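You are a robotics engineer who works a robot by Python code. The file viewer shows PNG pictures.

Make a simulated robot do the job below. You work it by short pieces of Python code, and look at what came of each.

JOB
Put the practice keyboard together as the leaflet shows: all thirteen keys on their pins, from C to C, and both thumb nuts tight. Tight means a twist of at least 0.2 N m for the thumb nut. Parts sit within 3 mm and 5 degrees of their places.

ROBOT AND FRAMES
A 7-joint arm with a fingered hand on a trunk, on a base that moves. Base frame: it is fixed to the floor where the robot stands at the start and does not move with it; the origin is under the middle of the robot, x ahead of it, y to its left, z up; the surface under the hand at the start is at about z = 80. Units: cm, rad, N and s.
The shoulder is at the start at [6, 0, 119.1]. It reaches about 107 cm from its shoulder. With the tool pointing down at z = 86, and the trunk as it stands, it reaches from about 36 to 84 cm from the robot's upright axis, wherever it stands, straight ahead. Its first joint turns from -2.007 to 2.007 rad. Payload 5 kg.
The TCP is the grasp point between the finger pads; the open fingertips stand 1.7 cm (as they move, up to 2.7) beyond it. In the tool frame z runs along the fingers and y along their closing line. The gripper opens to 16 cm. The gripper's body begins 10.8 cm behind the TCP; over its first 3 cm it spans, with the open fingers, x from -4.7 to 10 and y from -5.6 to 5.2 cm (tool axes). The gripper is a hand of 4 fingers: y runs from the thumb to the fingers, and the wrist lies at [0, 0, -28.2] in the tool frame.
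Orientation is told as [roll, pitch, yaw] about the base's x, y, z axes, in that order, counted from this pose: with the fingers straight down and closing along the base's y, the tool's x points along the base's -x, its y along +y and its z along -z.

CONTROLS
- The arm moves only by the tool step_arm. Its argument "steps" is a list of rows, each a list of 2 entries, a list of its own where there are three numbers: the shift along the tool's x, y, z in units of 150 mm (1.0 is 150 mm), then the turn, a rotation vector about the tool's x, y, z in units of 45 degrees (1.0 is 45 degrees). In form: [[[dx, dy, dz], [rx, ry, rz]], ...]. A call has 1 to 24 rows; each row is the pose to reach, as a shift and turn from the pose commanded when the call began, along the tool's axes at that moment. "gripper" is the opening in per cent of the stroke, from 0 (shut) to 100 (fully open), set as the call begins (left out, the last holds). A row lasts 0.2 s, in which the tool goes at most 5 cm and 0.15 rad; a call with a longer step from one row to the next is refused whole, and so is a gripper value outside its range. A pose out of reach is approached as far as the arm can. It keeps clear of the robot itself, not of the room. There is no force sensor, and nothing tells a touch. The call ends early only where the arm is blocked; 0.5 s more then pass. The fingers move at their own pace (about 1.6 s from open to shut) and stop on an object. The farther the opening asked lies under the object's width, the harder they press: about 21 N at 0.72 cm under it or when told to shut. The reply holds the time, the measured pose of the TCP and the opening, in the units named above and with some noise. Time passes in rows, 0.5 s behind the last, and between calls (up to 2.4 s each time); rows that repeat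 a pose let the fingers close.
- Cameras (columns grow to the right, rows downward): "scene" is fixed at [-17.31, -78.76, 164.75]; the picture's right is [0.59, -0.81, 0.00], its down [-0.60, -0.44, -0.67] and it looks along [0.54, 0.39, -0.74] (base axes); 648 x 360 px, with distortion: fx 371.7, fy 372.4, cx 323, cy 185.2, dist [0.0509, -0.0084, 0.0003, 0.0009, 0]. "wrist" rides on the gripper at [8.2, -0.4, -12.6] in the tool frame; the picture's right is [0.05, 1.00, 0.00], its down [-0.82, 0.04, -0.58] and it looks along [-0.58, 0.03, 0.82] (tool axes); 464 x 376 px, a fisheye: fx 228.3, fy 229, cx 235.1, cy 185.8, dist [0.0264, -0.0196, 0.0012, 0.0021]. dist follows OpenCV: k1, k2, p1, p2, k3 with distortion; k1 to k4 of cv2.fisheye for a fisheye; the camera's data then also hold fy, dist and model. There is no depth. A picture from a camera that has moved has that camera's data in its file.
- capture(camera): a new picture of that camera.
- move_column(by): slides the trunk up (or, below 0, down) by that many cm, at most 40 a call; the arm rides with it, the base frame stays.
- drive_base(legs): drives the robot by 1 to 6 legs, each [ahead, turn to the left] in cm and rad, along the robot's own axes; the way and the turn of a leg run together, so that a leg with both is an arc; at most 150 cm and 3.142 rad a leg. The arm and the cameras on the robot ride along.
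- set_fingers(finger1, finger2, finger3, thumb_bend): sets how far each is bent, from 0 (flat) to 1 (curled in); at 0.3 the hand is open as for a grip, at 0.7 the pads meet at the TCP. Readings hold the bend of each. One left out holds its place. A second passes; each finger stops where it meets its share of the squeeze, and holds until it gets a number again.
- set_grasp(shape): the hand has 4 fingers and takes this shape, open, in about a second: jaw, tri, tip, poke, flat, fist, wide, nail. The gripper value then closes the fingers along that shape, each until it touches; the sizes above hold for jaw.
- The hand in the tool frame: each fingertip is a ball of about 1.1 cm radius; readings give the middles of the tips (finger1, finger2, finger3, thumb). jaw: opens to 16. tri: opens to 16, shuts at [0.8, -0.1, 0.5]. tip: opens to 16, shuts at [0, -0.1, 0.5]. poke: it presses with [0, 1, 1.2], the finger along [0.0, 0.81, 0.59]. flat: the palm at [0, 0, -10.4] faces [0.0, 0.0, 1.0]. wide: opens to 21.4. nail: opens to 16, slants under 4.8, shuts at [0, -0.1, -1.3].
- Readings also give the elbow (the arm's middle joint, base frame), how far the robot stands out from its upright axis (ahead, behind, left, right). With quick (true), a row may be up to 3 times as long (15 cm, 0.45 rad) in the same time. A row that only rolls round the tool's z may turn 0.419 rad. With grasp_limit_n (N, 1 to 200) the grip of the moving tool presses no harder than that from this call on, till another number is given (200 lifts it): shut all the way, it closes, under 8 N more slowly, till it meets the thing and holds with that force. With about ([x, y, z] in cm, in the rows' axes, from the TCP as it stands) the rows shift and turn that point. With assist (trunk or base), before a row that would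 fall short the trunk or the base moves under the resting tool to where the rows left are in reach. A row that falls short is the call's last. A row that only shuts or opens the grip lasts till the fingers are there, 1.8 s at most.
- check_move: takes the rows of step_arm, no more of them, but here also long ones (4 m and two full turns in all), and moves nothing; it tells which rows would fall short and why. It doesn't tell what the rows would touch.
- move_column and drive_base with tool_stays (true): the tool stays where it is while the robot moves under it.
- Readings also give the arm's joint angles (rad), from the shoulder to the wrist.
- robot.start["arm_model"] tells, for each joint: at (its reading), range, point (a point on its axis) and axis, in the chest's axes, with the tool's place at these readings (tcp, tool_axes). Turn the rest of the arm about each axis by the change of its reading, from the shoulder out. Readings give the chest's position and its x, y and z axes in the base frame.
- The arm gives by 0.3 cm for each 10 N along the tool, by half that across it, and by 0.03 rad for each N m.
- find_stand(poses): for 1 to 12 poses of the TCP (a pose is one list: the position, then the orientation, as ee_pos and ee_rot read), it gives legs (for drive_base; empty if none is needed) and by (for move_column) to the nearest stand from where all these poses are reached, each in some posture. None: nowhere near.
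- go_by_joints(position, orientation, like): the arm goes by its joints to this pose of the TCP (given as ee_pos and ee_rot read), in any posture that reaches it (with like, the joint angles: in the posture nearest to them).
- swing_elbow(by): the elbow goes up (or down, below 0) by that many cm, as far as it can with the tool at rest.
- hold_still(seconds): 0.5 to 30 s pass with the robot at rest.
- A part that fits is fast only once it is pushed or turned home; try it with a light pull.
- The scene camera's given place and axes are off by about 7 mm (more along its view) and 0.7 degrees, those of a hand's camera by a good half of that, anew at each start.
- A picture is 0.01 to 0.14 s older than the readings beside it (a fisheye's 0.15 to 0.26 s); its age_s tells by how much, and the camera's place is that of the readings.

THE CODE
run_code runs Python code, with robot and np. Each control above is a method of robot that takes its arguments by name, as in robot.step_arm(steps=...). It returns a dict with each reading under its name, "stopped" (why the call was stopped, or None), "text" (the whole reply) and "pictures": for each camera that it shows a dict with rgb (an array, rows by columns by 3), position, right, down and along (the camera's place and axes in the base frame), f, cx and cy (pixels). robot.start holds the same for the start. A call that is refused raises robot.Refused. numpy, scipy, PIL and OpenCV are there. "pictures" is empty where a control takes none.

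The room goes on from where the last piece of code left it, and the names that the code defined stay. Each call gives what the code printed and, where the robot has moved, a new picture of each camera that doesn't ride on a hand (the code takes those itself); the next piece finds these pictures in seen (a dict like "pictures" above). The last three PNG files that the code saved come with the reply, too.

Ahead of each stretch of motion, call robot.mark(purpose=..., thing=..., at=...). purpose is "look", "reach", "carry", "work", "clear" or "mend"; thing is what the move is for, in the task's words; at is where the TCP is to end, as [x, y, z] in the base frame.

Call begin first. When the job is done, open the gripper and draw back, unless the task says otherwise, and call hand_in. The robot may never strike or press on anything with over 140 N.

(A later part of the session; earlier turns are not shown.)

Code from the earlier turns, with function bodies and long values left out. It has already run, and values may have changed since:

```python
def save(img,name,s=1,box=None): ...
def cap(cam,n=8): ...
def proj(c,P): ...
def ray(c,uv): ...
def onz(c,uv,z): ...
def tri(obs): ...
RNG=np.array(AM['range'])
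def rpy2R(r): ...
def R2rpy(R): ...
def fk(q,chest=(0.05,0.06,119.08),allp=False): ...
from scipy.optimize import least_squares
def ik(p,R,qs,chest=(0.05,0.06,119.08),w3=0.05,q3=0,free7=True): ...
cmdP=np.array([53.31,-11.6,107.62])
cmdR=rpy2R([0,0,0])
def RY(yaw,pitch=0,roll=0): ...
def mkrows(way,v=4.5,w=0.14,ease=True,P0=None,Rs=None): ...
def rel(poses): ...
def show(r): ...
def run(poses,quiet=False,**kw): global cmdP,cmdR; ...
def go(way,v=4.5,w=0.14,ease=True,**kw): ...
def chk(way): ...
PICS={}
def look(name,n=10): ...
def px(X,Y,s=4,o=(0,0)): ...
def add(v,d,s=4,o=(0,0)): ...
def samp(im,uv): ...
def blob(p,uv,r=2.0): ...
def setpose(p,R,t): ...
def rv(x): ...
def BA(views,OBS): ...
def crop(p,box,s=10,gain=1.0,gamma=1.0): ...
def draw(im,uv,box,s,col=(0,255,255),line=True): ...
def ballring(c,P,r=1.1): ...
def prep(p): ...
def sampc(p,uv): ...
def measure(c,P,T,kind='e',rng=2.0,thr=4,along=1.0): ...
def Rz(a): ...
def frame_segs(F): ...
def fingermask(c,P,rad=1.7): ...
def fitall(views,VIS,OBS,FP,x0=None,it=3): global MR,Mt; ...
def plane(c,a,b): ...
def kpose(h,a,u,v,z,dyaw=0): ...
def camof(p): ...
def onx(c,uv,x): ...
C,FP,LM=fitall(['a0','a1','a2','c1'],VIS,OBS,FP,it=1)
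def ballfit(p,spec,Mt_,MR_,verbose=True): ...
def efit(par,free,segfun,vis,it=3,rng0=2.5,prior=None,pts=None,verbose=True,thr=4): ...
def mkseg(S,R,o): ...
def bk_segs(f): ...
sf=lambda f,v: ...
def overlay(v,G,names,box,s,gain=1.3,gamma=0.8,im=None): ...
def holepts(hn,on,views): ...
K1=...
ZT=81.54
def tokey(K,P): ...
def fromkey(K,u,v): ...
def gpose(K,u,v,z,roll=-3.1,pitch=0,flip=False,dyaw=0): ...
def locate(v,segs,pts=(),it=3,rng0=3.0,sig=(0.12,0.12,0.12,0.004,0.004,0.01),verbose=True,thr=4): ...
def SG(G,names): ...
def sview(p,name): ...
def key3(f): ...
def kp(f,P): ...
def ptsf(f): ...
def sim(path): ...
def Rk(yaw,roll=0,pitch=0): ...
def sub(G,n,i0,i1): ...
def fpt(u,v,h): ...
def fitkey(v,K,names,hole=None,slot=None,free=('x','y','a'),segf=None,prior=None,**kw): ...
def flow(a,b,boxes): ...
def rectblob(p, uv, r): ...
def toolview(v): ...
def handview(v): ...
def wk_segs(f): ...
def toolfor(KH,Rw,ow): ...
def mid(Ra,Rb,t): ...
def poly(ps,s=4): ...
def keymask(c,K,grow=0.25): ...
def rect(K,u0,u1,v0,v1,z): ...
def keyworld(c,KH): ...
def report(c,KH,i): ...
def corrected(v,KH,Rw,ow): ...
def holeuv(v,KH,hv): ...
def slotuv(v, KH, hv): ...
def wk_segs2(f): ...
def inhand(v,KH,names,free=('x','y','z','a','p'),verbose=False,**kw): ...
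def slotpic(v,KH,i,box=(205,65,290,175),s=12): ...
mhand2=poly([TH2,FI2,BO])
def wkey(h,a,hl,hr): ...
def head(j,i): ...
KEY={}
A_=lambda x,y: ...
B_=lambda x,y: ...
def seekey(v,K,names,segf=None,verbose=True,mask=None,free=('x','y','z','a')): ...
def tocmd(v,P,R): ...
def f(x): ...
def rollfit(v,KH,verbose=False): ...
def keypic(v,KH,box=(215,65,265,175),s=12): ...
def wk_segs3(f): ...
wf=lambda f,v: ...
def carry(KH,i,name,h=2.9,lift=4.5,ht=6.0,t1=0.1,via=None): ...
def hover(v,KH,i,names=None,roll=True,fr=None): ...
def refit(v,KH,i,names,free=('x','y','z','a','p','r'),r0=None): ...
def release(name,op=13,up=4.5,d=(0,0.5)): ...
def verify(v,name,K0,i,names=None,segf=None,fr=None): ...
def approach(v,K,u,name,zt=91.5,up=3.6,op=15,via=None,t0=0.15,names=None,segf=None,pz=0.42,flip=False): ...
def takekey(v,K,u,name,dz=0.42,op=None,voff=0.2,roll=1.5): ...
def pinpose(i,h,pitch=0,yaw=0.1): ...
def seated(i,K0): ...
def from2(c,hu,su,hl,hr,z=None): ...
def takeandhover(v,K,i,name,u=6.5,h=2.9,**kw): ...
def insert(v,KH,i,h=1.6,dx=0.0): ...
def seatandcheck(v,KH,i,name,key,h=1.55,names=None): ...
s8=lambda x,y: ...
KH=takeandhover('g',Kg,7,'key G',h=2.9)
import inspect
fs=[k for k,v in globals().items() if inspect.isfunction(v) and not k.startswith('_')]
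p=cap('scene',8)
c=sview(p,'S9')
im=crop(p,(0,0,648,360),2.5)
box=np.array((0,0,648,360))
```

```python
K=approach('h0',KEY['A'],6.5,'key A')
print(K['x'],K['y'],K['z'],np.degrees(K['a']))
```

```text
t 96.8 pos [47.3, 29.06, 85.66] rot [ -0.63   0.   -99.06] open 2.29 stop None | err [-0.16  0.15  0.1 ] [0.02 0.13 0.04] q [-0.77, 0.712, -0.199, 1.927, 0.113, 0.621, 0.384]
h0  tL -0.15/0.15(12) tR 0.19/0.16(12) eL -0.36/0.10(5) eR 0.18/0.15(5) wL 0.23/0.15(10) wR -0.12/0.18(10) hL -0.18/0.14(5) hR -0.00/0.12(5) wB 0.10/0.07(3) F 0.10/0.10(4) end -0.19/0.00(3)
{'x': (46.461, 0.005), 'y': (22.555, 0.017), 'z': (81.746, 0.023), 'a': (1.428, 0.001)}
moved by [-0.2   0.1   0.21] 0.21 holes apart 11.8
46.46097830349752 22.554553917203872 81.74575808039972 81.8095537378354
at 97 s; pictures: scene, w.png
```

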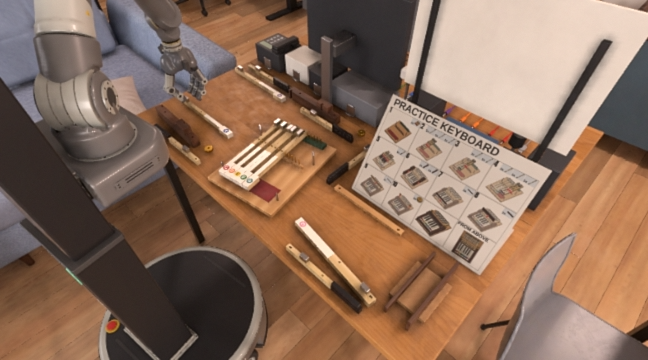

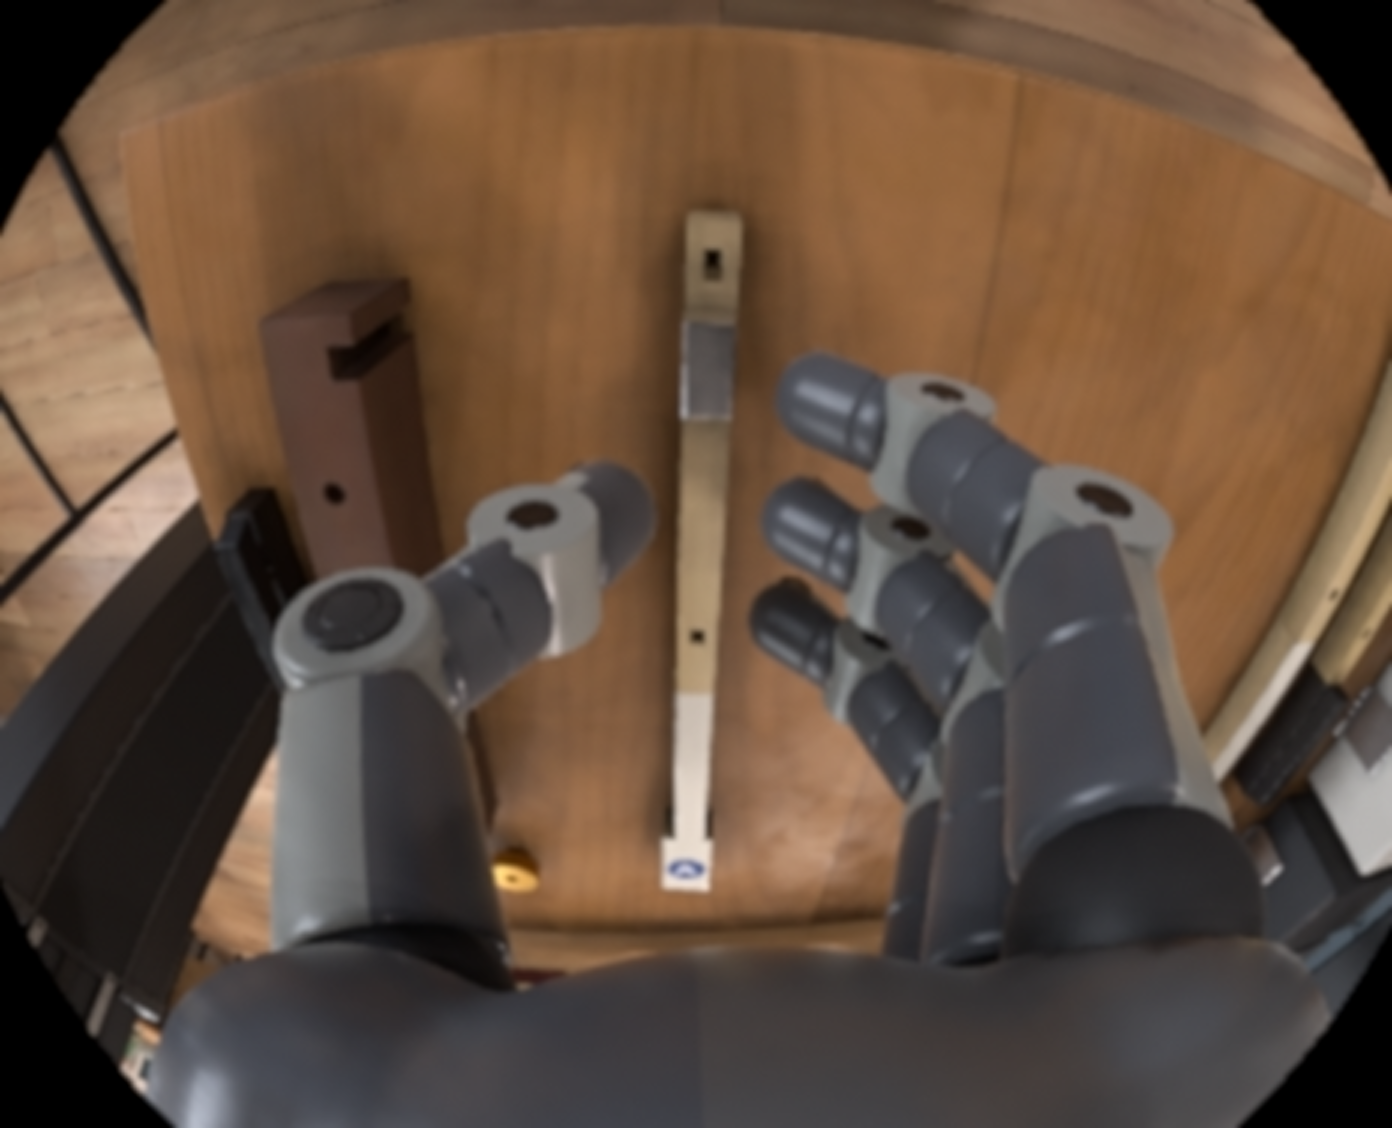

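```python
PICS['h1']=PICS['h0']; C['h1']=C['h0']
KH=takeandhover('h',K,9,'key A',h=2.9)
```

```text
t 99.1 pos [47.21, 28.99, 82.18] rot [-1.380e+00 -6.000e-02 -9.918e+01] open 0.88 stop None | err [-0.1   0.1   0.09] [-0.06  0.01 -0.25] q [-0.742, 0.785, -0.168, 1.908, 0.147, 0.569, 0.377]
[0.68, 0.68, 0.68, 0.68] [[3.04, 1.42, 0.61], [0.04, 1.45, 0.64], [-2.98, 1.46, 0.63], [-0.01, -1.58, 0.41]]
in hand {'x': -6.648, 'y': -0.268, 'z': -0.662} [0.23 1.05 1.47]
t 103.3 pos [51.78, -20.01, 88.04] rot [  2.46   0.29 179.34] open 0.87 stop None | err [-0.08 -0.02 -0.04] [-0.36 -0.04  0.09] q [-0.086, 0.716, -0.572, 1.979, 0.426, 0.691, 0.525]
h3h  mR 0.33/0.11(3) eR 0.11/0.20(5) wL 0.10/0.31(10) wR -0.21/0.19(10) wB 0.17/0.08(3) end 0.36/0.02(3) end0 -0.34/0.05(3) sL 0.01/0.10(3) sR -0.83/0.21(3) s0 -0.14/0.02(2) s1 -0.01/0.04(2) vL 0.14/0.23(3) vR 0.08/0.10(3)
{'x': (-6.618, 0.016), 'y': (-0.327, 0.006), 'z': (-0.53, 0.027), 'a': (0.018, 0.001), 'p': (0.002, 0.005), 'r': (0.07, 0.012)}
in hand {'x': -6.618, 'y': -0.327, 'z': -0.53} [4.03 0.09 1.06]
 bL -0.04/0.06(8) bR 0.01/0.10(8) bF 0.06/0.09(4) gF 0.14/0.17(3) gB0 -0.10/0.14(6) gR -0.02/0.14(4) rB -0.18/0.13(4) rF 0.23/0.09(3) dL - sR - q10 - q11 -0.12/0.05(2)
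h3 true-cmd [-0.008  0.122  0.164] [-0.1  -0.08 -0.26] true-read [0.067 0.13  0.219] [ 0.25 -0.04 -0.35] sd [0.014 0.034 0.024] [0.15 0.08 0.08]
hole-pin [-0.075 -0.075  3.27 ] slot-pin [-0.075 -0.192  3.308] rpy [ 1.81 -0.2  -0.57]
at 103 s; pictures: scene, k.png, w.png
```

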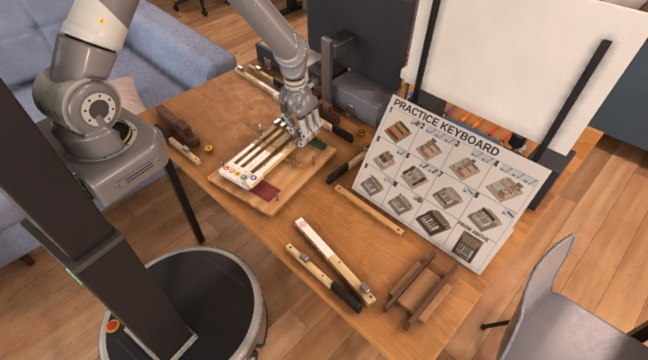

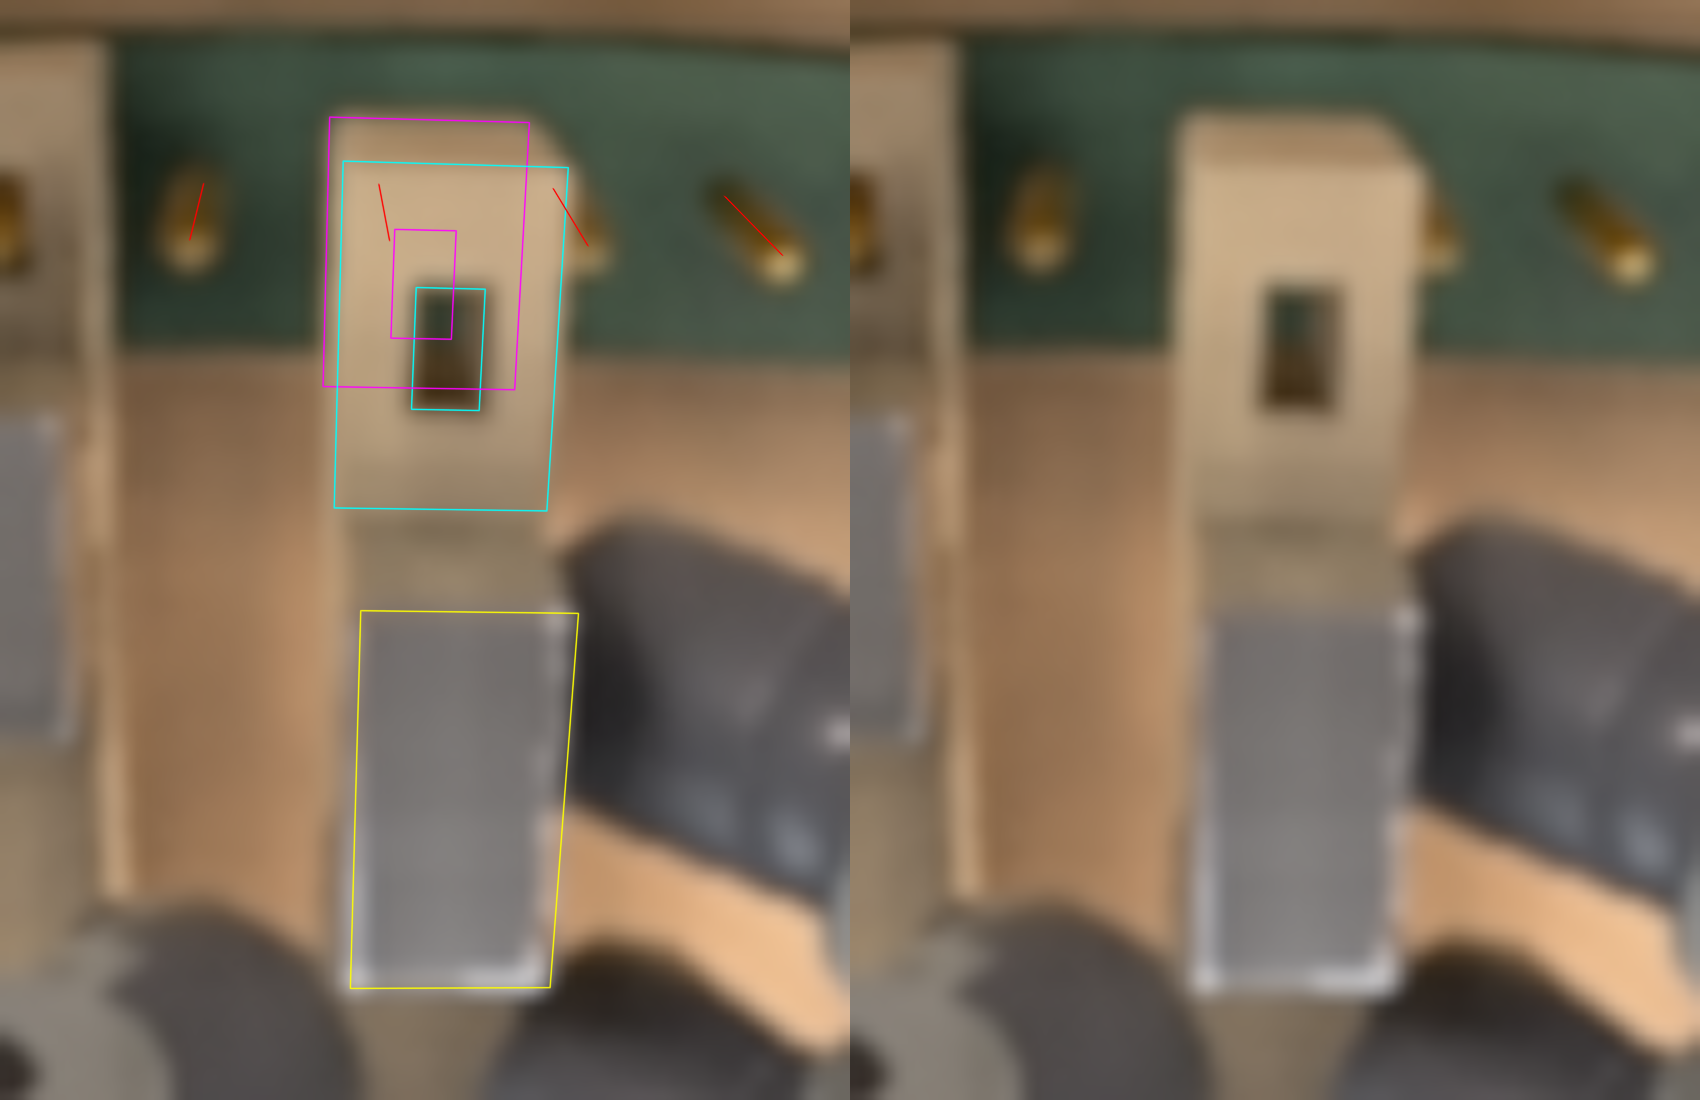

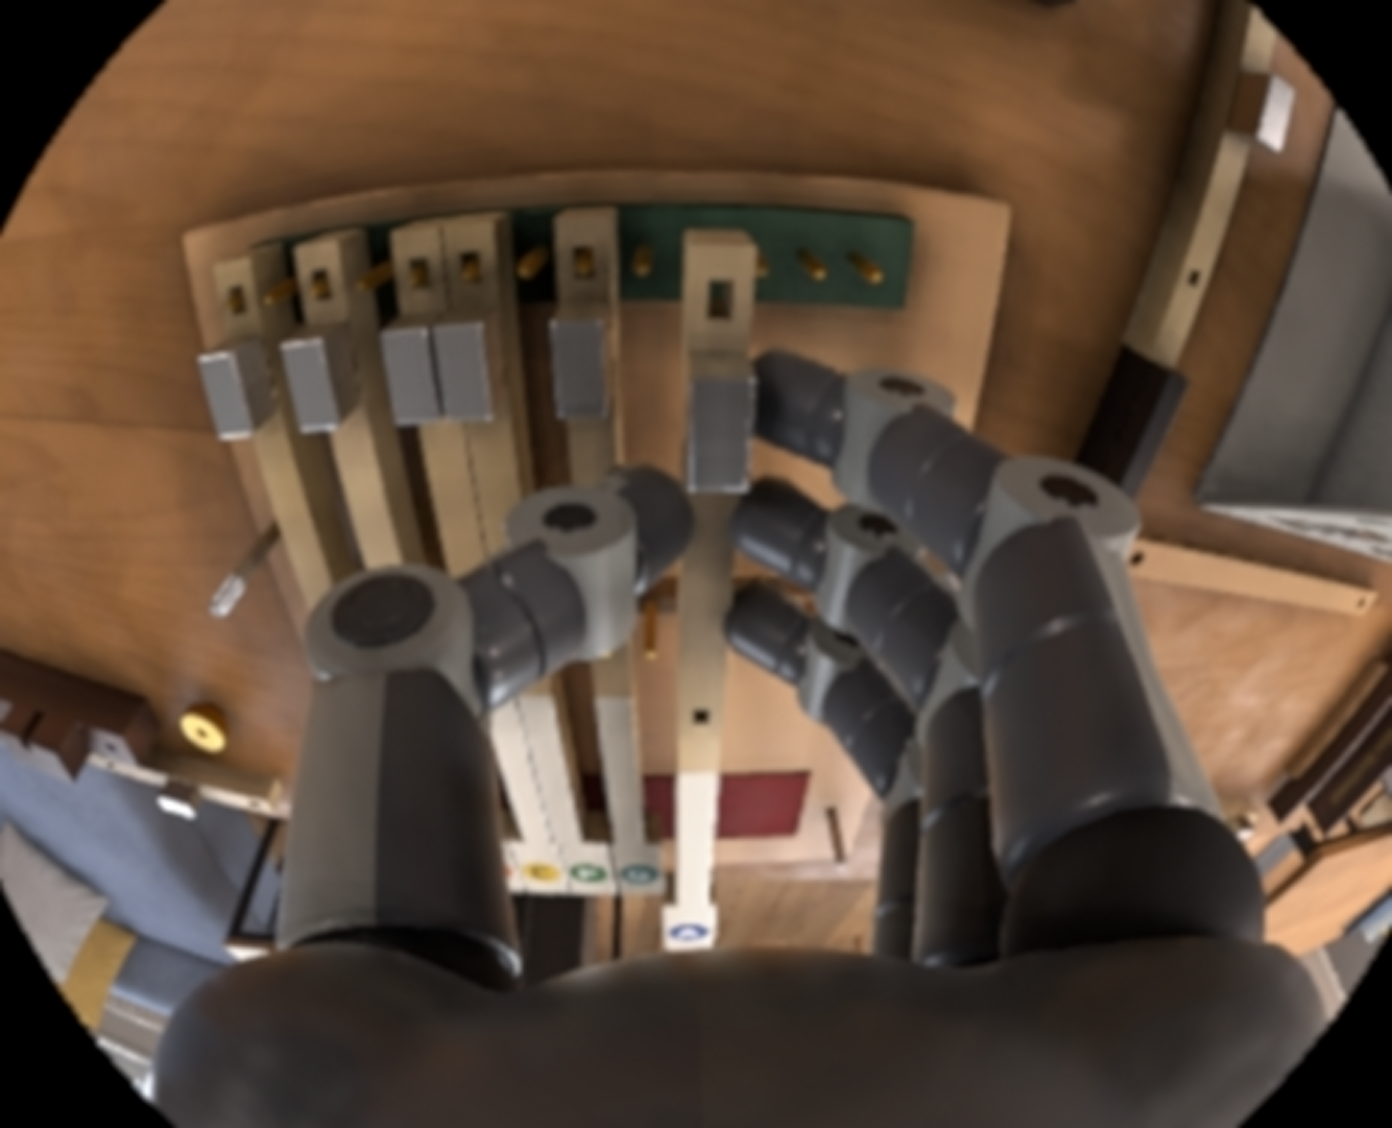

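```python
K2=seatandcheck('h',KH,9,'key A','A',h=1.58)
```

```text
t 104.6 pos [51.86, -19.73, 86.34] rot [3.8400e+00 1.1000e-01 1.7979e+02] open 0.88 stop None | err [-0.08  0.05 -0.02] [ 0.08 -0.04 -0.12] q [-0.096, 0.749, -0.562, 1.983, 0.449, 0.642, 0.543]
h4h  mR 0.10/0.10(3) eR 0.09/0.21(5) wL 0.14/0.16(10) wR -0.19/0.23(10) wB 0.18/0.01(3) end 0.36/0.17(3) end0 -0.35/0.04(3) sL 0.20/0.19(3) sR -0.52/0.25(3) s0 -0.07/0.00(2) s1 -0.02/0.02(2) vL -0.01/0.24(3) vR 0.12/0.10(3)
{'x': (-6.618, 0.016), 'y': (-0.317, 0.006), 'z': (-0.481, 0.03), 'a': (0.017, 0.001), 'p': (0.006, 0.005), 'r': (0.068, 0.011)}
in hand {'x': -6.618, 'y': -0.317, 'z': -0.481} [3.91 0.33 1.  ]
 bL -0.11/0.36(11) bR 0.04/0.08(6) bF -0.00/0.18(4) gF 0.11/0.05(4) gB0 -0.05/0.18(7) gR 0.02/0.08(4) rB -0.07/0.14(5) rF 0.18/0.03(3) dL - sR - q10 0.31/0.43(2) q11 0.01/0.13(2)
h4 true-cmd [-0.02   0.199  0.105] [ 0.1  -0.14 -0.29] true-read [0.039 0.18  0.087] [ 0.01 -0.1  -0.17] sd [0.011 0.024 0.019] [0.1  0.07 0.1 ]
hole-pin [-0.016  0.089  1.563] slot-pin [-0.016  0.087  1.526] rpy [ 0.09  0.18 -0.01]
hole-pin [-0.016  0.089  1.563] slot-pin [-0.016  0.087  1.526] rpy [ 0.09  0.18 -0.01]
True
t 106.9 pos [51.87, -19.16, 90.98] rot [3.8400e+00 1.1000e-01 1.7979e+02] open 2.02 stop None | err [-0.07  0.12  0.12] [ 0.08 -0.04 -0.12] q [-0.161, 0.665, -0.632, 1.995, 0.358, 0.73, 0.576]
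h5 true-cmd [ 0.025  0.208 -0.066] [ 0.11 -0.32 -0.38] true-read [ 0.054  0.07  -0.064] [ 0.03 -0.28 -0.25] sd [0.016 0.036 0.024] [0.13 0.08 0.1 ]
seat error [0.23, 0.06, 0.254] [ 0.05 -0.06]
at 107 s; pictures: scene, w.png
```

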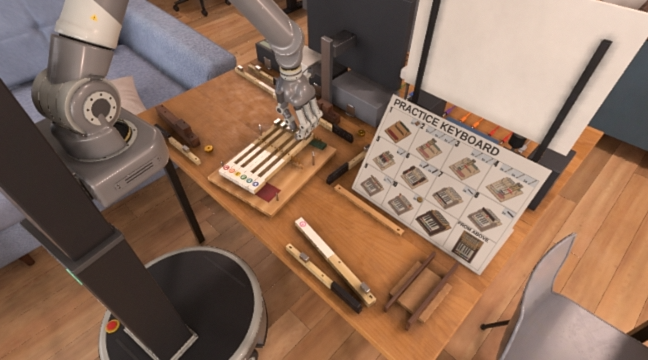

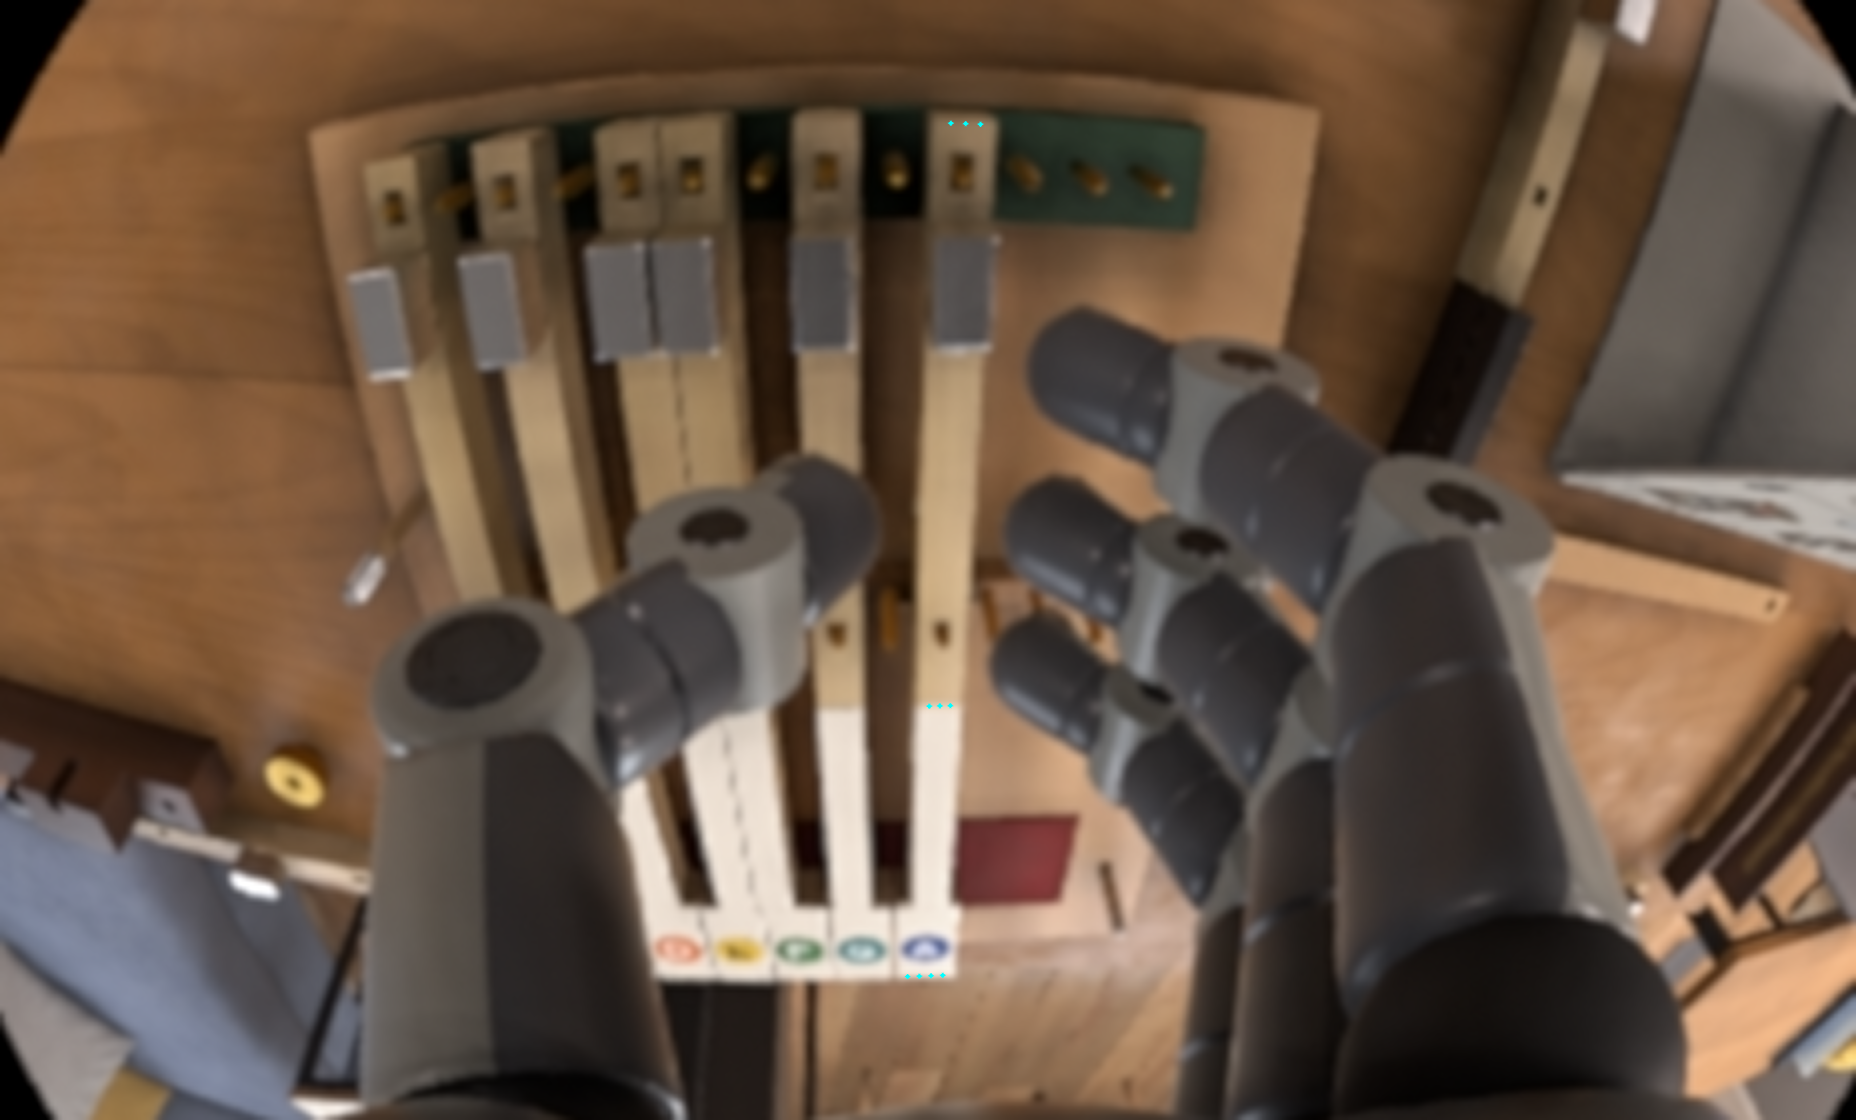

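```python
def wk_segs4(f):
    wl,wr,hl,hr=f['wl'],f['wr'],f['hl'],f['hr']
    return wk_segs3(f)+[('xL',(2.6,wl,0),(7.0,wl,0),'e',8),('xR',(3.0,wr,0),(7.0,wr,0),'e',8),('yL',(-12,wl,0),(-6.5,wl,0),'e',8),('yR',(-12,wr,0),(-7.5,wr,0),'e',8),
      ('shL',(-12.5,wl+.25,0),(-12.5,hl-.25,0),'e',3),('l0b',(f['l0'],-.3,0),(f['l0'],.3,0),'e',3),
      ('lvL',(f['l0'],f['lw']/2,0.9),(f['l0'],f['lw']/2,1.5),'e',3),('lvR',(f['l0'],-f['lw']/2,0.9),(f['l0'],-f['lw']/2,1.5),'e',3)]
wf=lambda f,v: mkseg(wk_segs4(f),*key3(f))
def seekey2(v,K,names,segf=None,verbose=True,mask=None,free=('x','y','z','a'),r0=5.0):
    p=PICS[v]; prep(p); p['mask']=mhand2 if mask is None else mask; c=camof(p); C[v]=c
    hu=blob(p,proj(c,kp(K,[0,0,0])),r0); hu,_=rectblob(p,hu,(5,4.5))
    K2=dict(K); h=onz(c,hu,K['z']); K2.update(x=h[0],y=h[1])
    K2=fitkey(v,K2,names,hu,None,free=free,segf=segf,prior=dict(z=0.15),verbose=verbose,rng0=3.5,it=4)
    print('moved by',np.round([K2[k]-K[k] for k in 'xyz'],2),round(np.degrees(K2['a']-K['a']),2))
    return K2
def flyto(v,K,u,name,zt=91.5,up=3.6,op=15,via=None,t0=0.15,pz=0.42,flip=False,voff=0.15,top=None):
    P,R=gpose(K,u,voff,(ZT if top is None else top)+pz,roll=0.5,dyaw=-0.7,flip=flip)
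    robot.mark(purpose='reach',thing=name,at=list(map(float,P)))
    d=P-cmdP; d[2]=0; L=np.linalg.norm(d); d/=L
    way=[(np.r_[(cmdP+min(4,L/4)*d)[:2],max(zt,cmdP[2])],mid(cmdR,R,t0))]+(via or [])+[(np.r_[(P-2.5*d)[:2],P[2]+up+3.0],mid(cmdR,R,0.96)),(P+[0,0,up],R)]
    r=go(way,v=[4]*(len(way)-1)+[2.2],gripper=op)
    p=look(v,10); save(p['rgb'],'w.png',3)
print(RNG)
P,R=gpose(KEY['B'],-1.75,0.15,ZT+0.42,roll=0.5,dyaw=-0.7)
chk([(P+[0,0,8],R),(P,R)])
flyto('i1',KEY['B'],-1.75,'key B')
pk2=['xL','xR','yL','yR','hL','hR','wB','F','shL']
K=seekey2('i1',KEY['B'],pk2)
save(overlay('i1',wf(K,0),pk2,(150,10,330,330),4),'k.png')
```

```text
[[-1.95477  1.95477]
 [-0.31416  2.70526]
 [-2.56563  2.56563]
 [ 0.03491  2.56563]
 [-2.86234  2.86234]
 [-2.86234  2.86234]
 [-3.00197  3.00197]]
every row is in reach
fingertips at the last pose, as now bent (base frame): [[75.8, 21.7, 81.3], [75.3, 18.7, 81.4], [75.0, 15.7, 81.3], [71.0, 19.4, 81.7]]
t 110.2 pos [73.37, 18.96, 85.68] rot [ -0.4   -0.11 -98.26] open 2.32 stop None | err [ 0.01 -0.03  0.12] [-0.13 -0.08  0.19] q [-0.387, 1.091, -0.211, 1.119, -0.075, 1.126, -0.009]
i1  xL -0.10/0.10(8) xR 0.14/0.09(8) yL 0.15/0.16(8) yR -0.08/0.13(8) hL -0.16/0.14(5) hR 0.13/0.15(5) wB 0.65/0.24(3) F 0.23/0.04(4) shL -0.46/0.10(3)
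{'x': (73.889, 0.008), 'y': (20.968, 0.049), 'z': (81.623, 0.049), 'a': (1.428, 0.001)}
moved by [0.15 0.26 0.08] -0.42
at 110 s; pictures: scene, w.png, k.png
```

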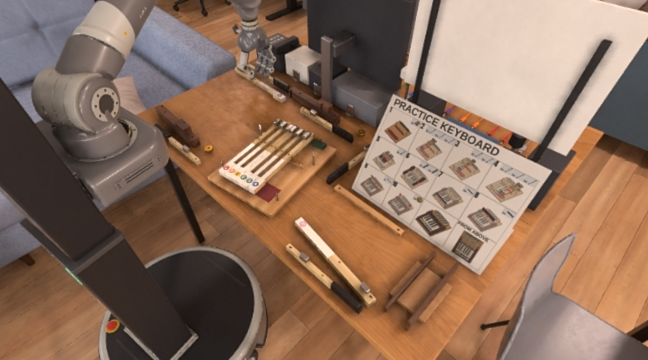

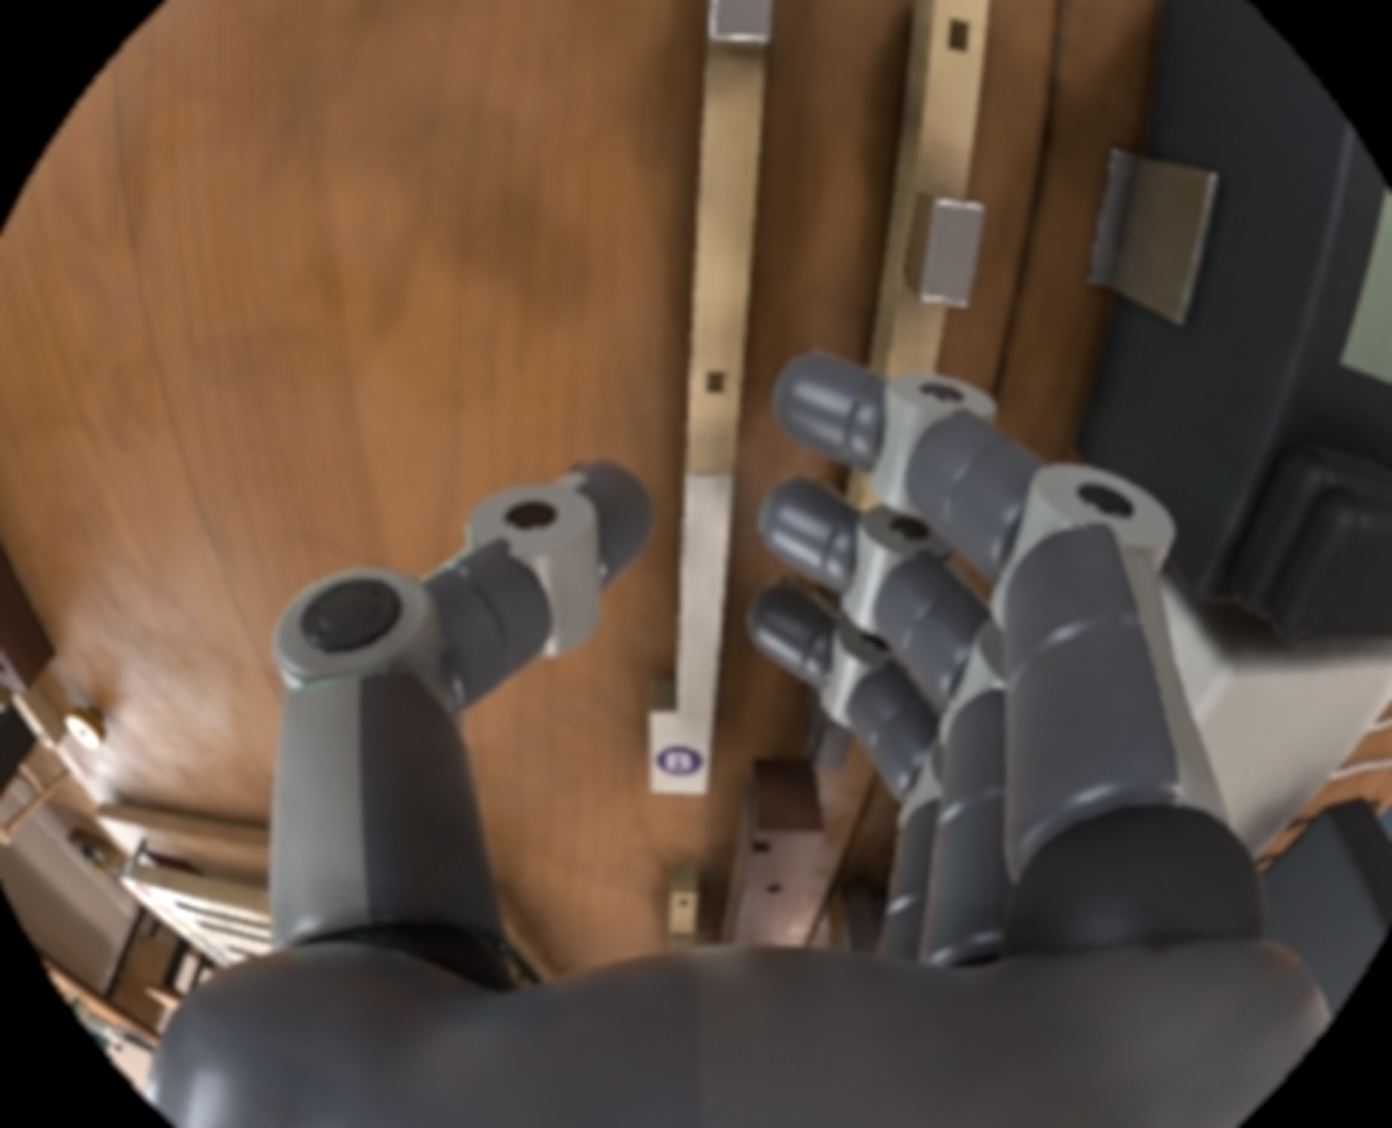

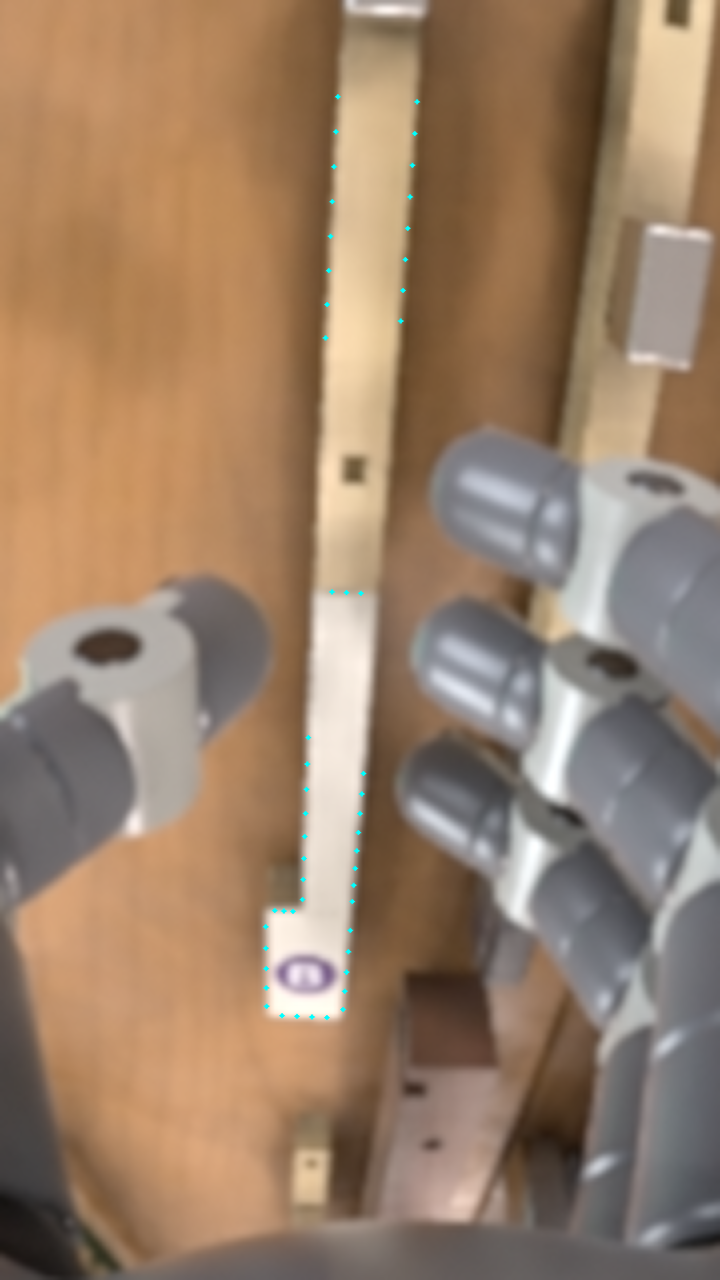

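```python
c=C['i1']
def px3(u,v): return np.array([(u+0.5)/3-0.5,(v+0.5)/3-0.5])
su,_=rectblob(PICS['i1'],px3(958,35),(6,8)); S5=onz(c,su,K['z']); print('slot',S5,tokey(K,S5))
for q in [(932,199),(985,203),(967,307),(921,301)]:
    P=onz(c,px3(*q),K['z']+1.7); print(np.round(P,2),np.round(tokey(K,P),2))
K5=dict(K1); K5.update(z=K['z'],a=np.radians(82),H=1.8,w=1.34); xy=S5[:2]-11.71*np.array([np.cos(K5['a']),np.sin(K5['a'])]); K5.update(x=xy[0],y=xy[1])
def s5(f,v):
    return mkseg(bk_segs(f)+[('aR',(3,-.67,0),(4.5,-.67,0),'e',4),('bR2',(8.8,-.67,0),(11.5,-.67,0),'e',6),('bL2',(3,.67,-1.8),(11,.67,-1.8),'e',10)],Rz(f['a']),np.array([f['x'],f['y'],f['z']]))
K5=fitkey('i1',K5,['aR','bR2','bL2','l0','l1','lR'],None,su,free=('x','y','a','lh'),segf=s5)
print(np.round(tokey(K,kp(K5,[[0,0,0],[5.4,0.6,0],[-3.3,0.6,0],[-11.7,0.6,0]])),2), np.degrees(K5['a']))
save(overlay('i1',s5(K5,0),['aR','bR2','bL2','l0','l1','lR','kL','kF','kB'],(220,0,400,280),4),'k.png')
```

```text
slot [80.22988985 29.58243222 81.62311144] [ 9.42806088 -5.05147967]
[78.96 25.67 83.32] [ 5.37 -4.35]
[80.2  25.61 83.32] [ 5.49 -5.59]
[79.86 23.18 83.32] [ 3.03 -5.6 ]
[78.74 23.33 83.32] [ 3.02 -4.47]
i1  aR 0.16/0.08(3) bR2 0.11/0.03(6) bL2 -0.14/0.10(10) l0 -0.77/0.00(1) l1 0.42/0.28(3) lR -0.02/0.05(4)
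{'x': (78.581, 0.017), 'y': (17.973, 0.016), 'a': (1.429, 0.002), 'lh': (1.48, 0.032)}
[[ -2.3   -5.07]
 [  3.1   -4.46]
 [ -5.6   -4.47]
 [-14.    -4.48]] 81.88829977410195
at 110 s; pictures: k.png
```

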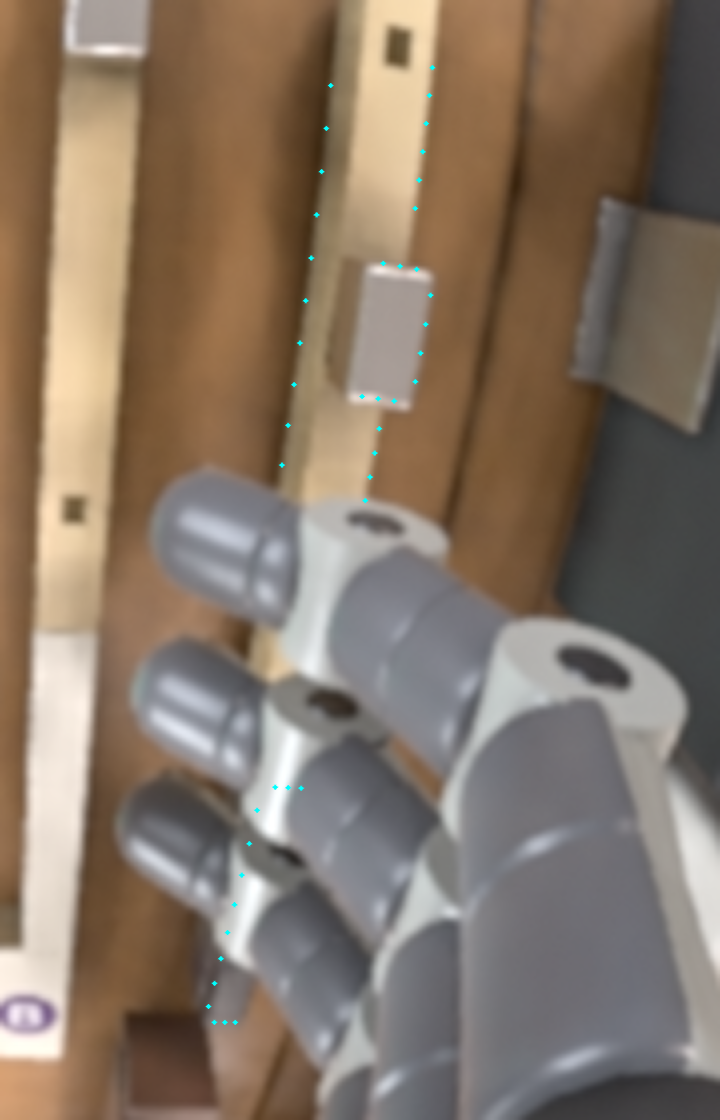

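```python
tv=toolview('i1'); ct=C[tv]; p=PICS['i1']
u1=blob(p,px3(940,392),5); u2=blob(p,px3(908,527),5); u3=px3(872,641)
print(u1*3,u2*3)
f_=lambda x: np.r_[proj(ct,[x[0]+3,x[1],x[2]])-u1,proj(ct,[x[0],x[1],x[2]])-u2,0.4*(proj(ct,[x[0]-3,x[1],x[2]])-u3)]
s=least_squares(f_,[1.2,4,-0.8]); print(s.x,s.fun, np.sqrt(np.diag(np.linalg.inv(s.jac.T@s.jac)))*0.3)
print(p['tips'])
box=np.array((240,105,350,260)); im=crop(p,box,8,1.4,0.8)
t=np.linspace(0,2*np.pi,40); x0,y0,z0=s.x
for dx in (3,0,-3):
  for sg,col in ((1,(0,255,255)),(-1,(255,0,255))):
    draw(im,proj(ct,np.c_[np.full(40,dx+sg*x0),y0+1.1*np.cos(t),z0+1.1*np.sin(t)]),box,8,col)
save(np.hstack([im,crop(p,box,8,1.4,0.8)]),'k.png')
```

```text
[942.89518569 390.9509091 ] [912.34149966 527.19358572]
[ 1.21803287  4.25819817 -1.32176429] [ 0.04939389 -0.14730423 -0.53326604  0.24943511  1.34021788 -0.22881192] [0.044543   0.03706619 0.08770095]
[[ 3.01  2.17  0.61]
 [-0.02  2.24  0.61]
 [-2.92  2.2   0.69]
 [-0.04 -2.52  0.36]]
at 110 s; pictures: k.png
```

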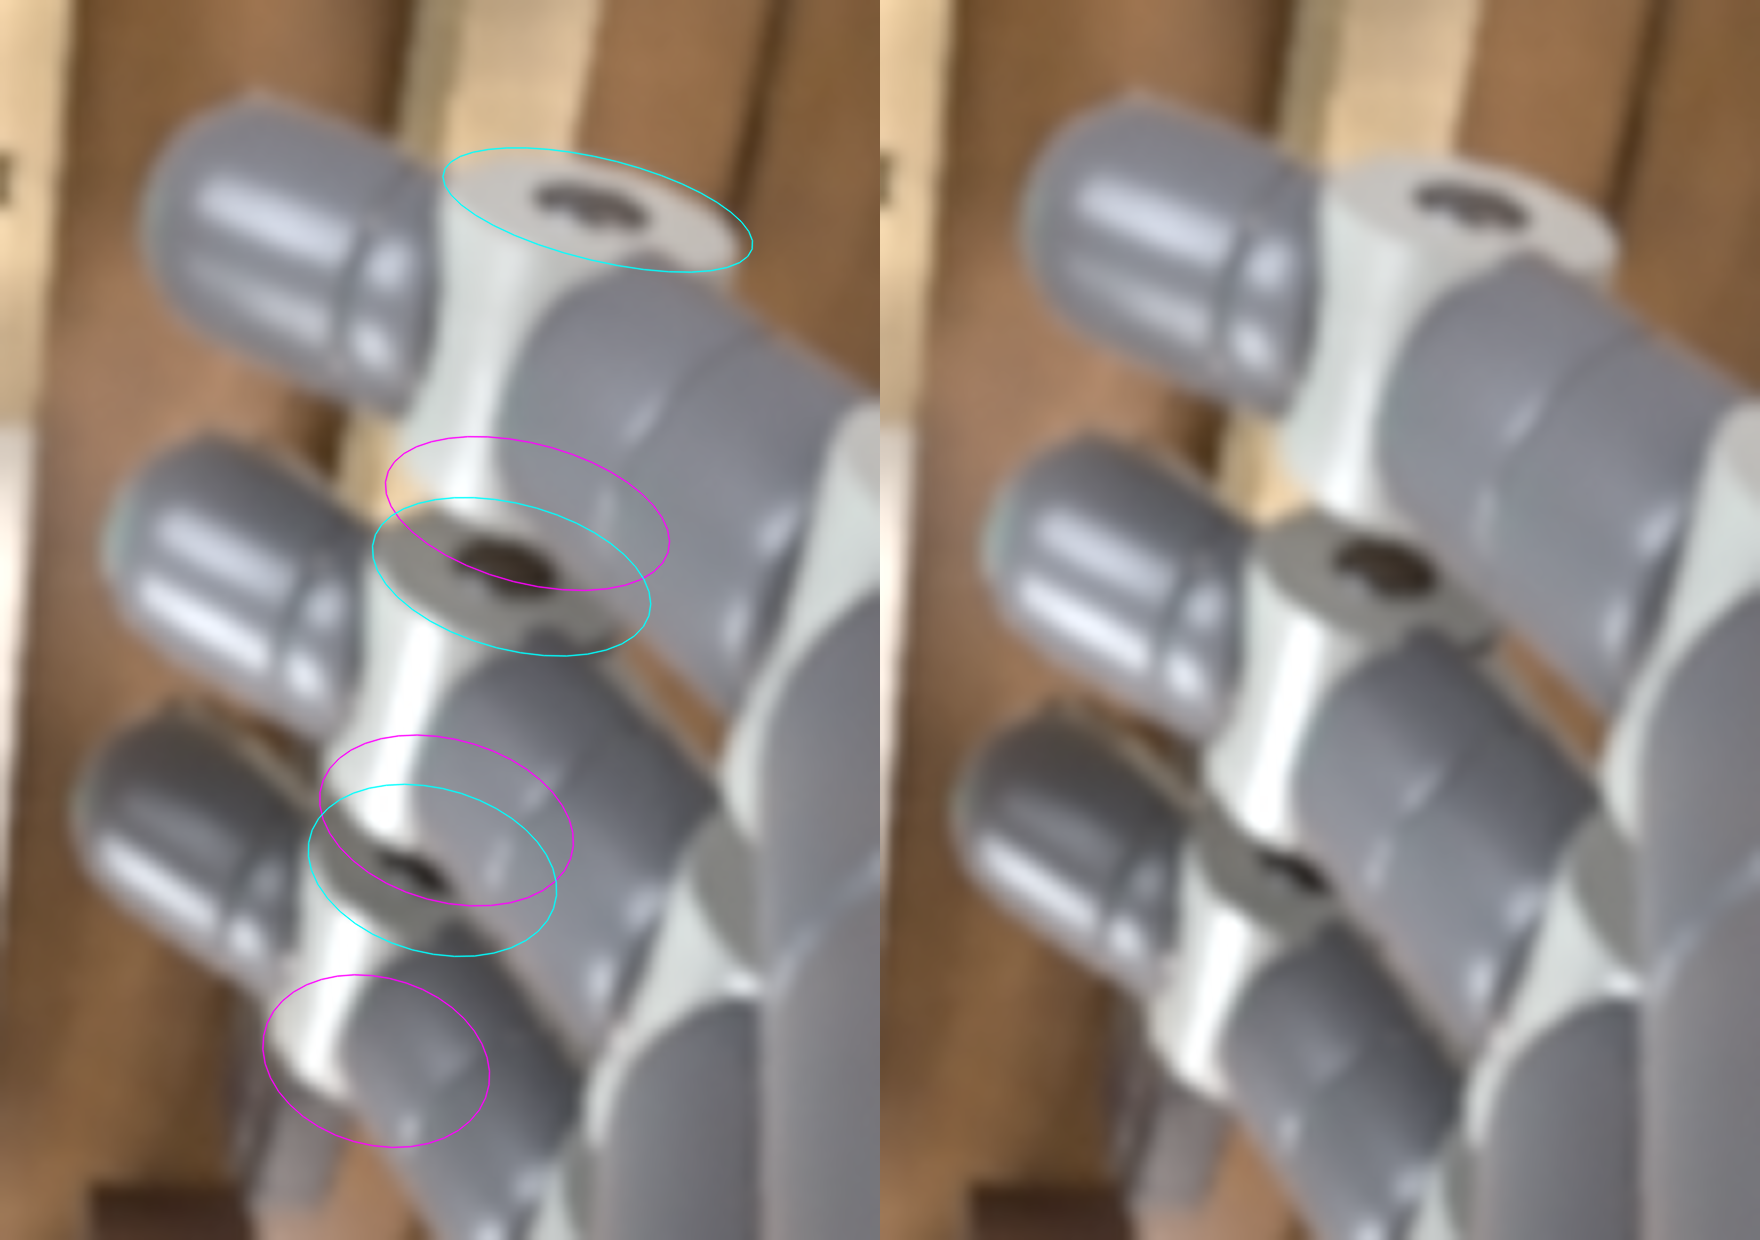

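```python
KH=takekey('i1',K,-1.5,'key B',op=12,voff=0.27)
p=look('i2',8)
kn2=['xL','xR','yL','yR','hL','hR','wB','F','shL']
KH=inhand('i2',KH,kn2,free=('x','y','z','a','p'),rng0=3,verbose=True)
save(overlay('i2h',wf(KH,0),kn2+['l0b','lvL','lvR'],(150,0,400,330),4),'k.png')
```

```text
t 112.7 pos [73.41, 19.43, 82.1] rot [ -1.6   -0.17 -99.18] open 0.9 stop None | err [ 0.01 -0.08  0.13] [-0.28  0.05 -0.11] q [-0.38, 1.173, -0.202, 1.054, -0.065, 1.127, 0.01]
[0.68, 0.68, 0.68, 0.68] [[3.03, 1.47, 0.58], [0.02, 1.52, 0.63], [-3.02, 1.46, 0.62], [0.03, -1.61, 0.25]]
i2h  xL -0.01/0.18(8) xR 0.02/0.12(8) yL 0.25/0.25(8) yR -0.12/0.12(8) hL -0.22/0.17(5) hR 0.16/0.10(5) wB 0.71/0.08(3) F 0.12/0.07(4) shL -0.34/0.07(3)
{'x': (1.577, 0.048), 'y': (-0.151, 0.005), 'z': (-0.328, 0.066), 'a': (0.011, 0.001), 'p': (-0.0, 0.003)}
in hand {'x': 1.577, 'y': -0.151, 'z': -0.328} [ 2.5  -0.02  0.64]
at 113 s; pictures: scene, k.png
```

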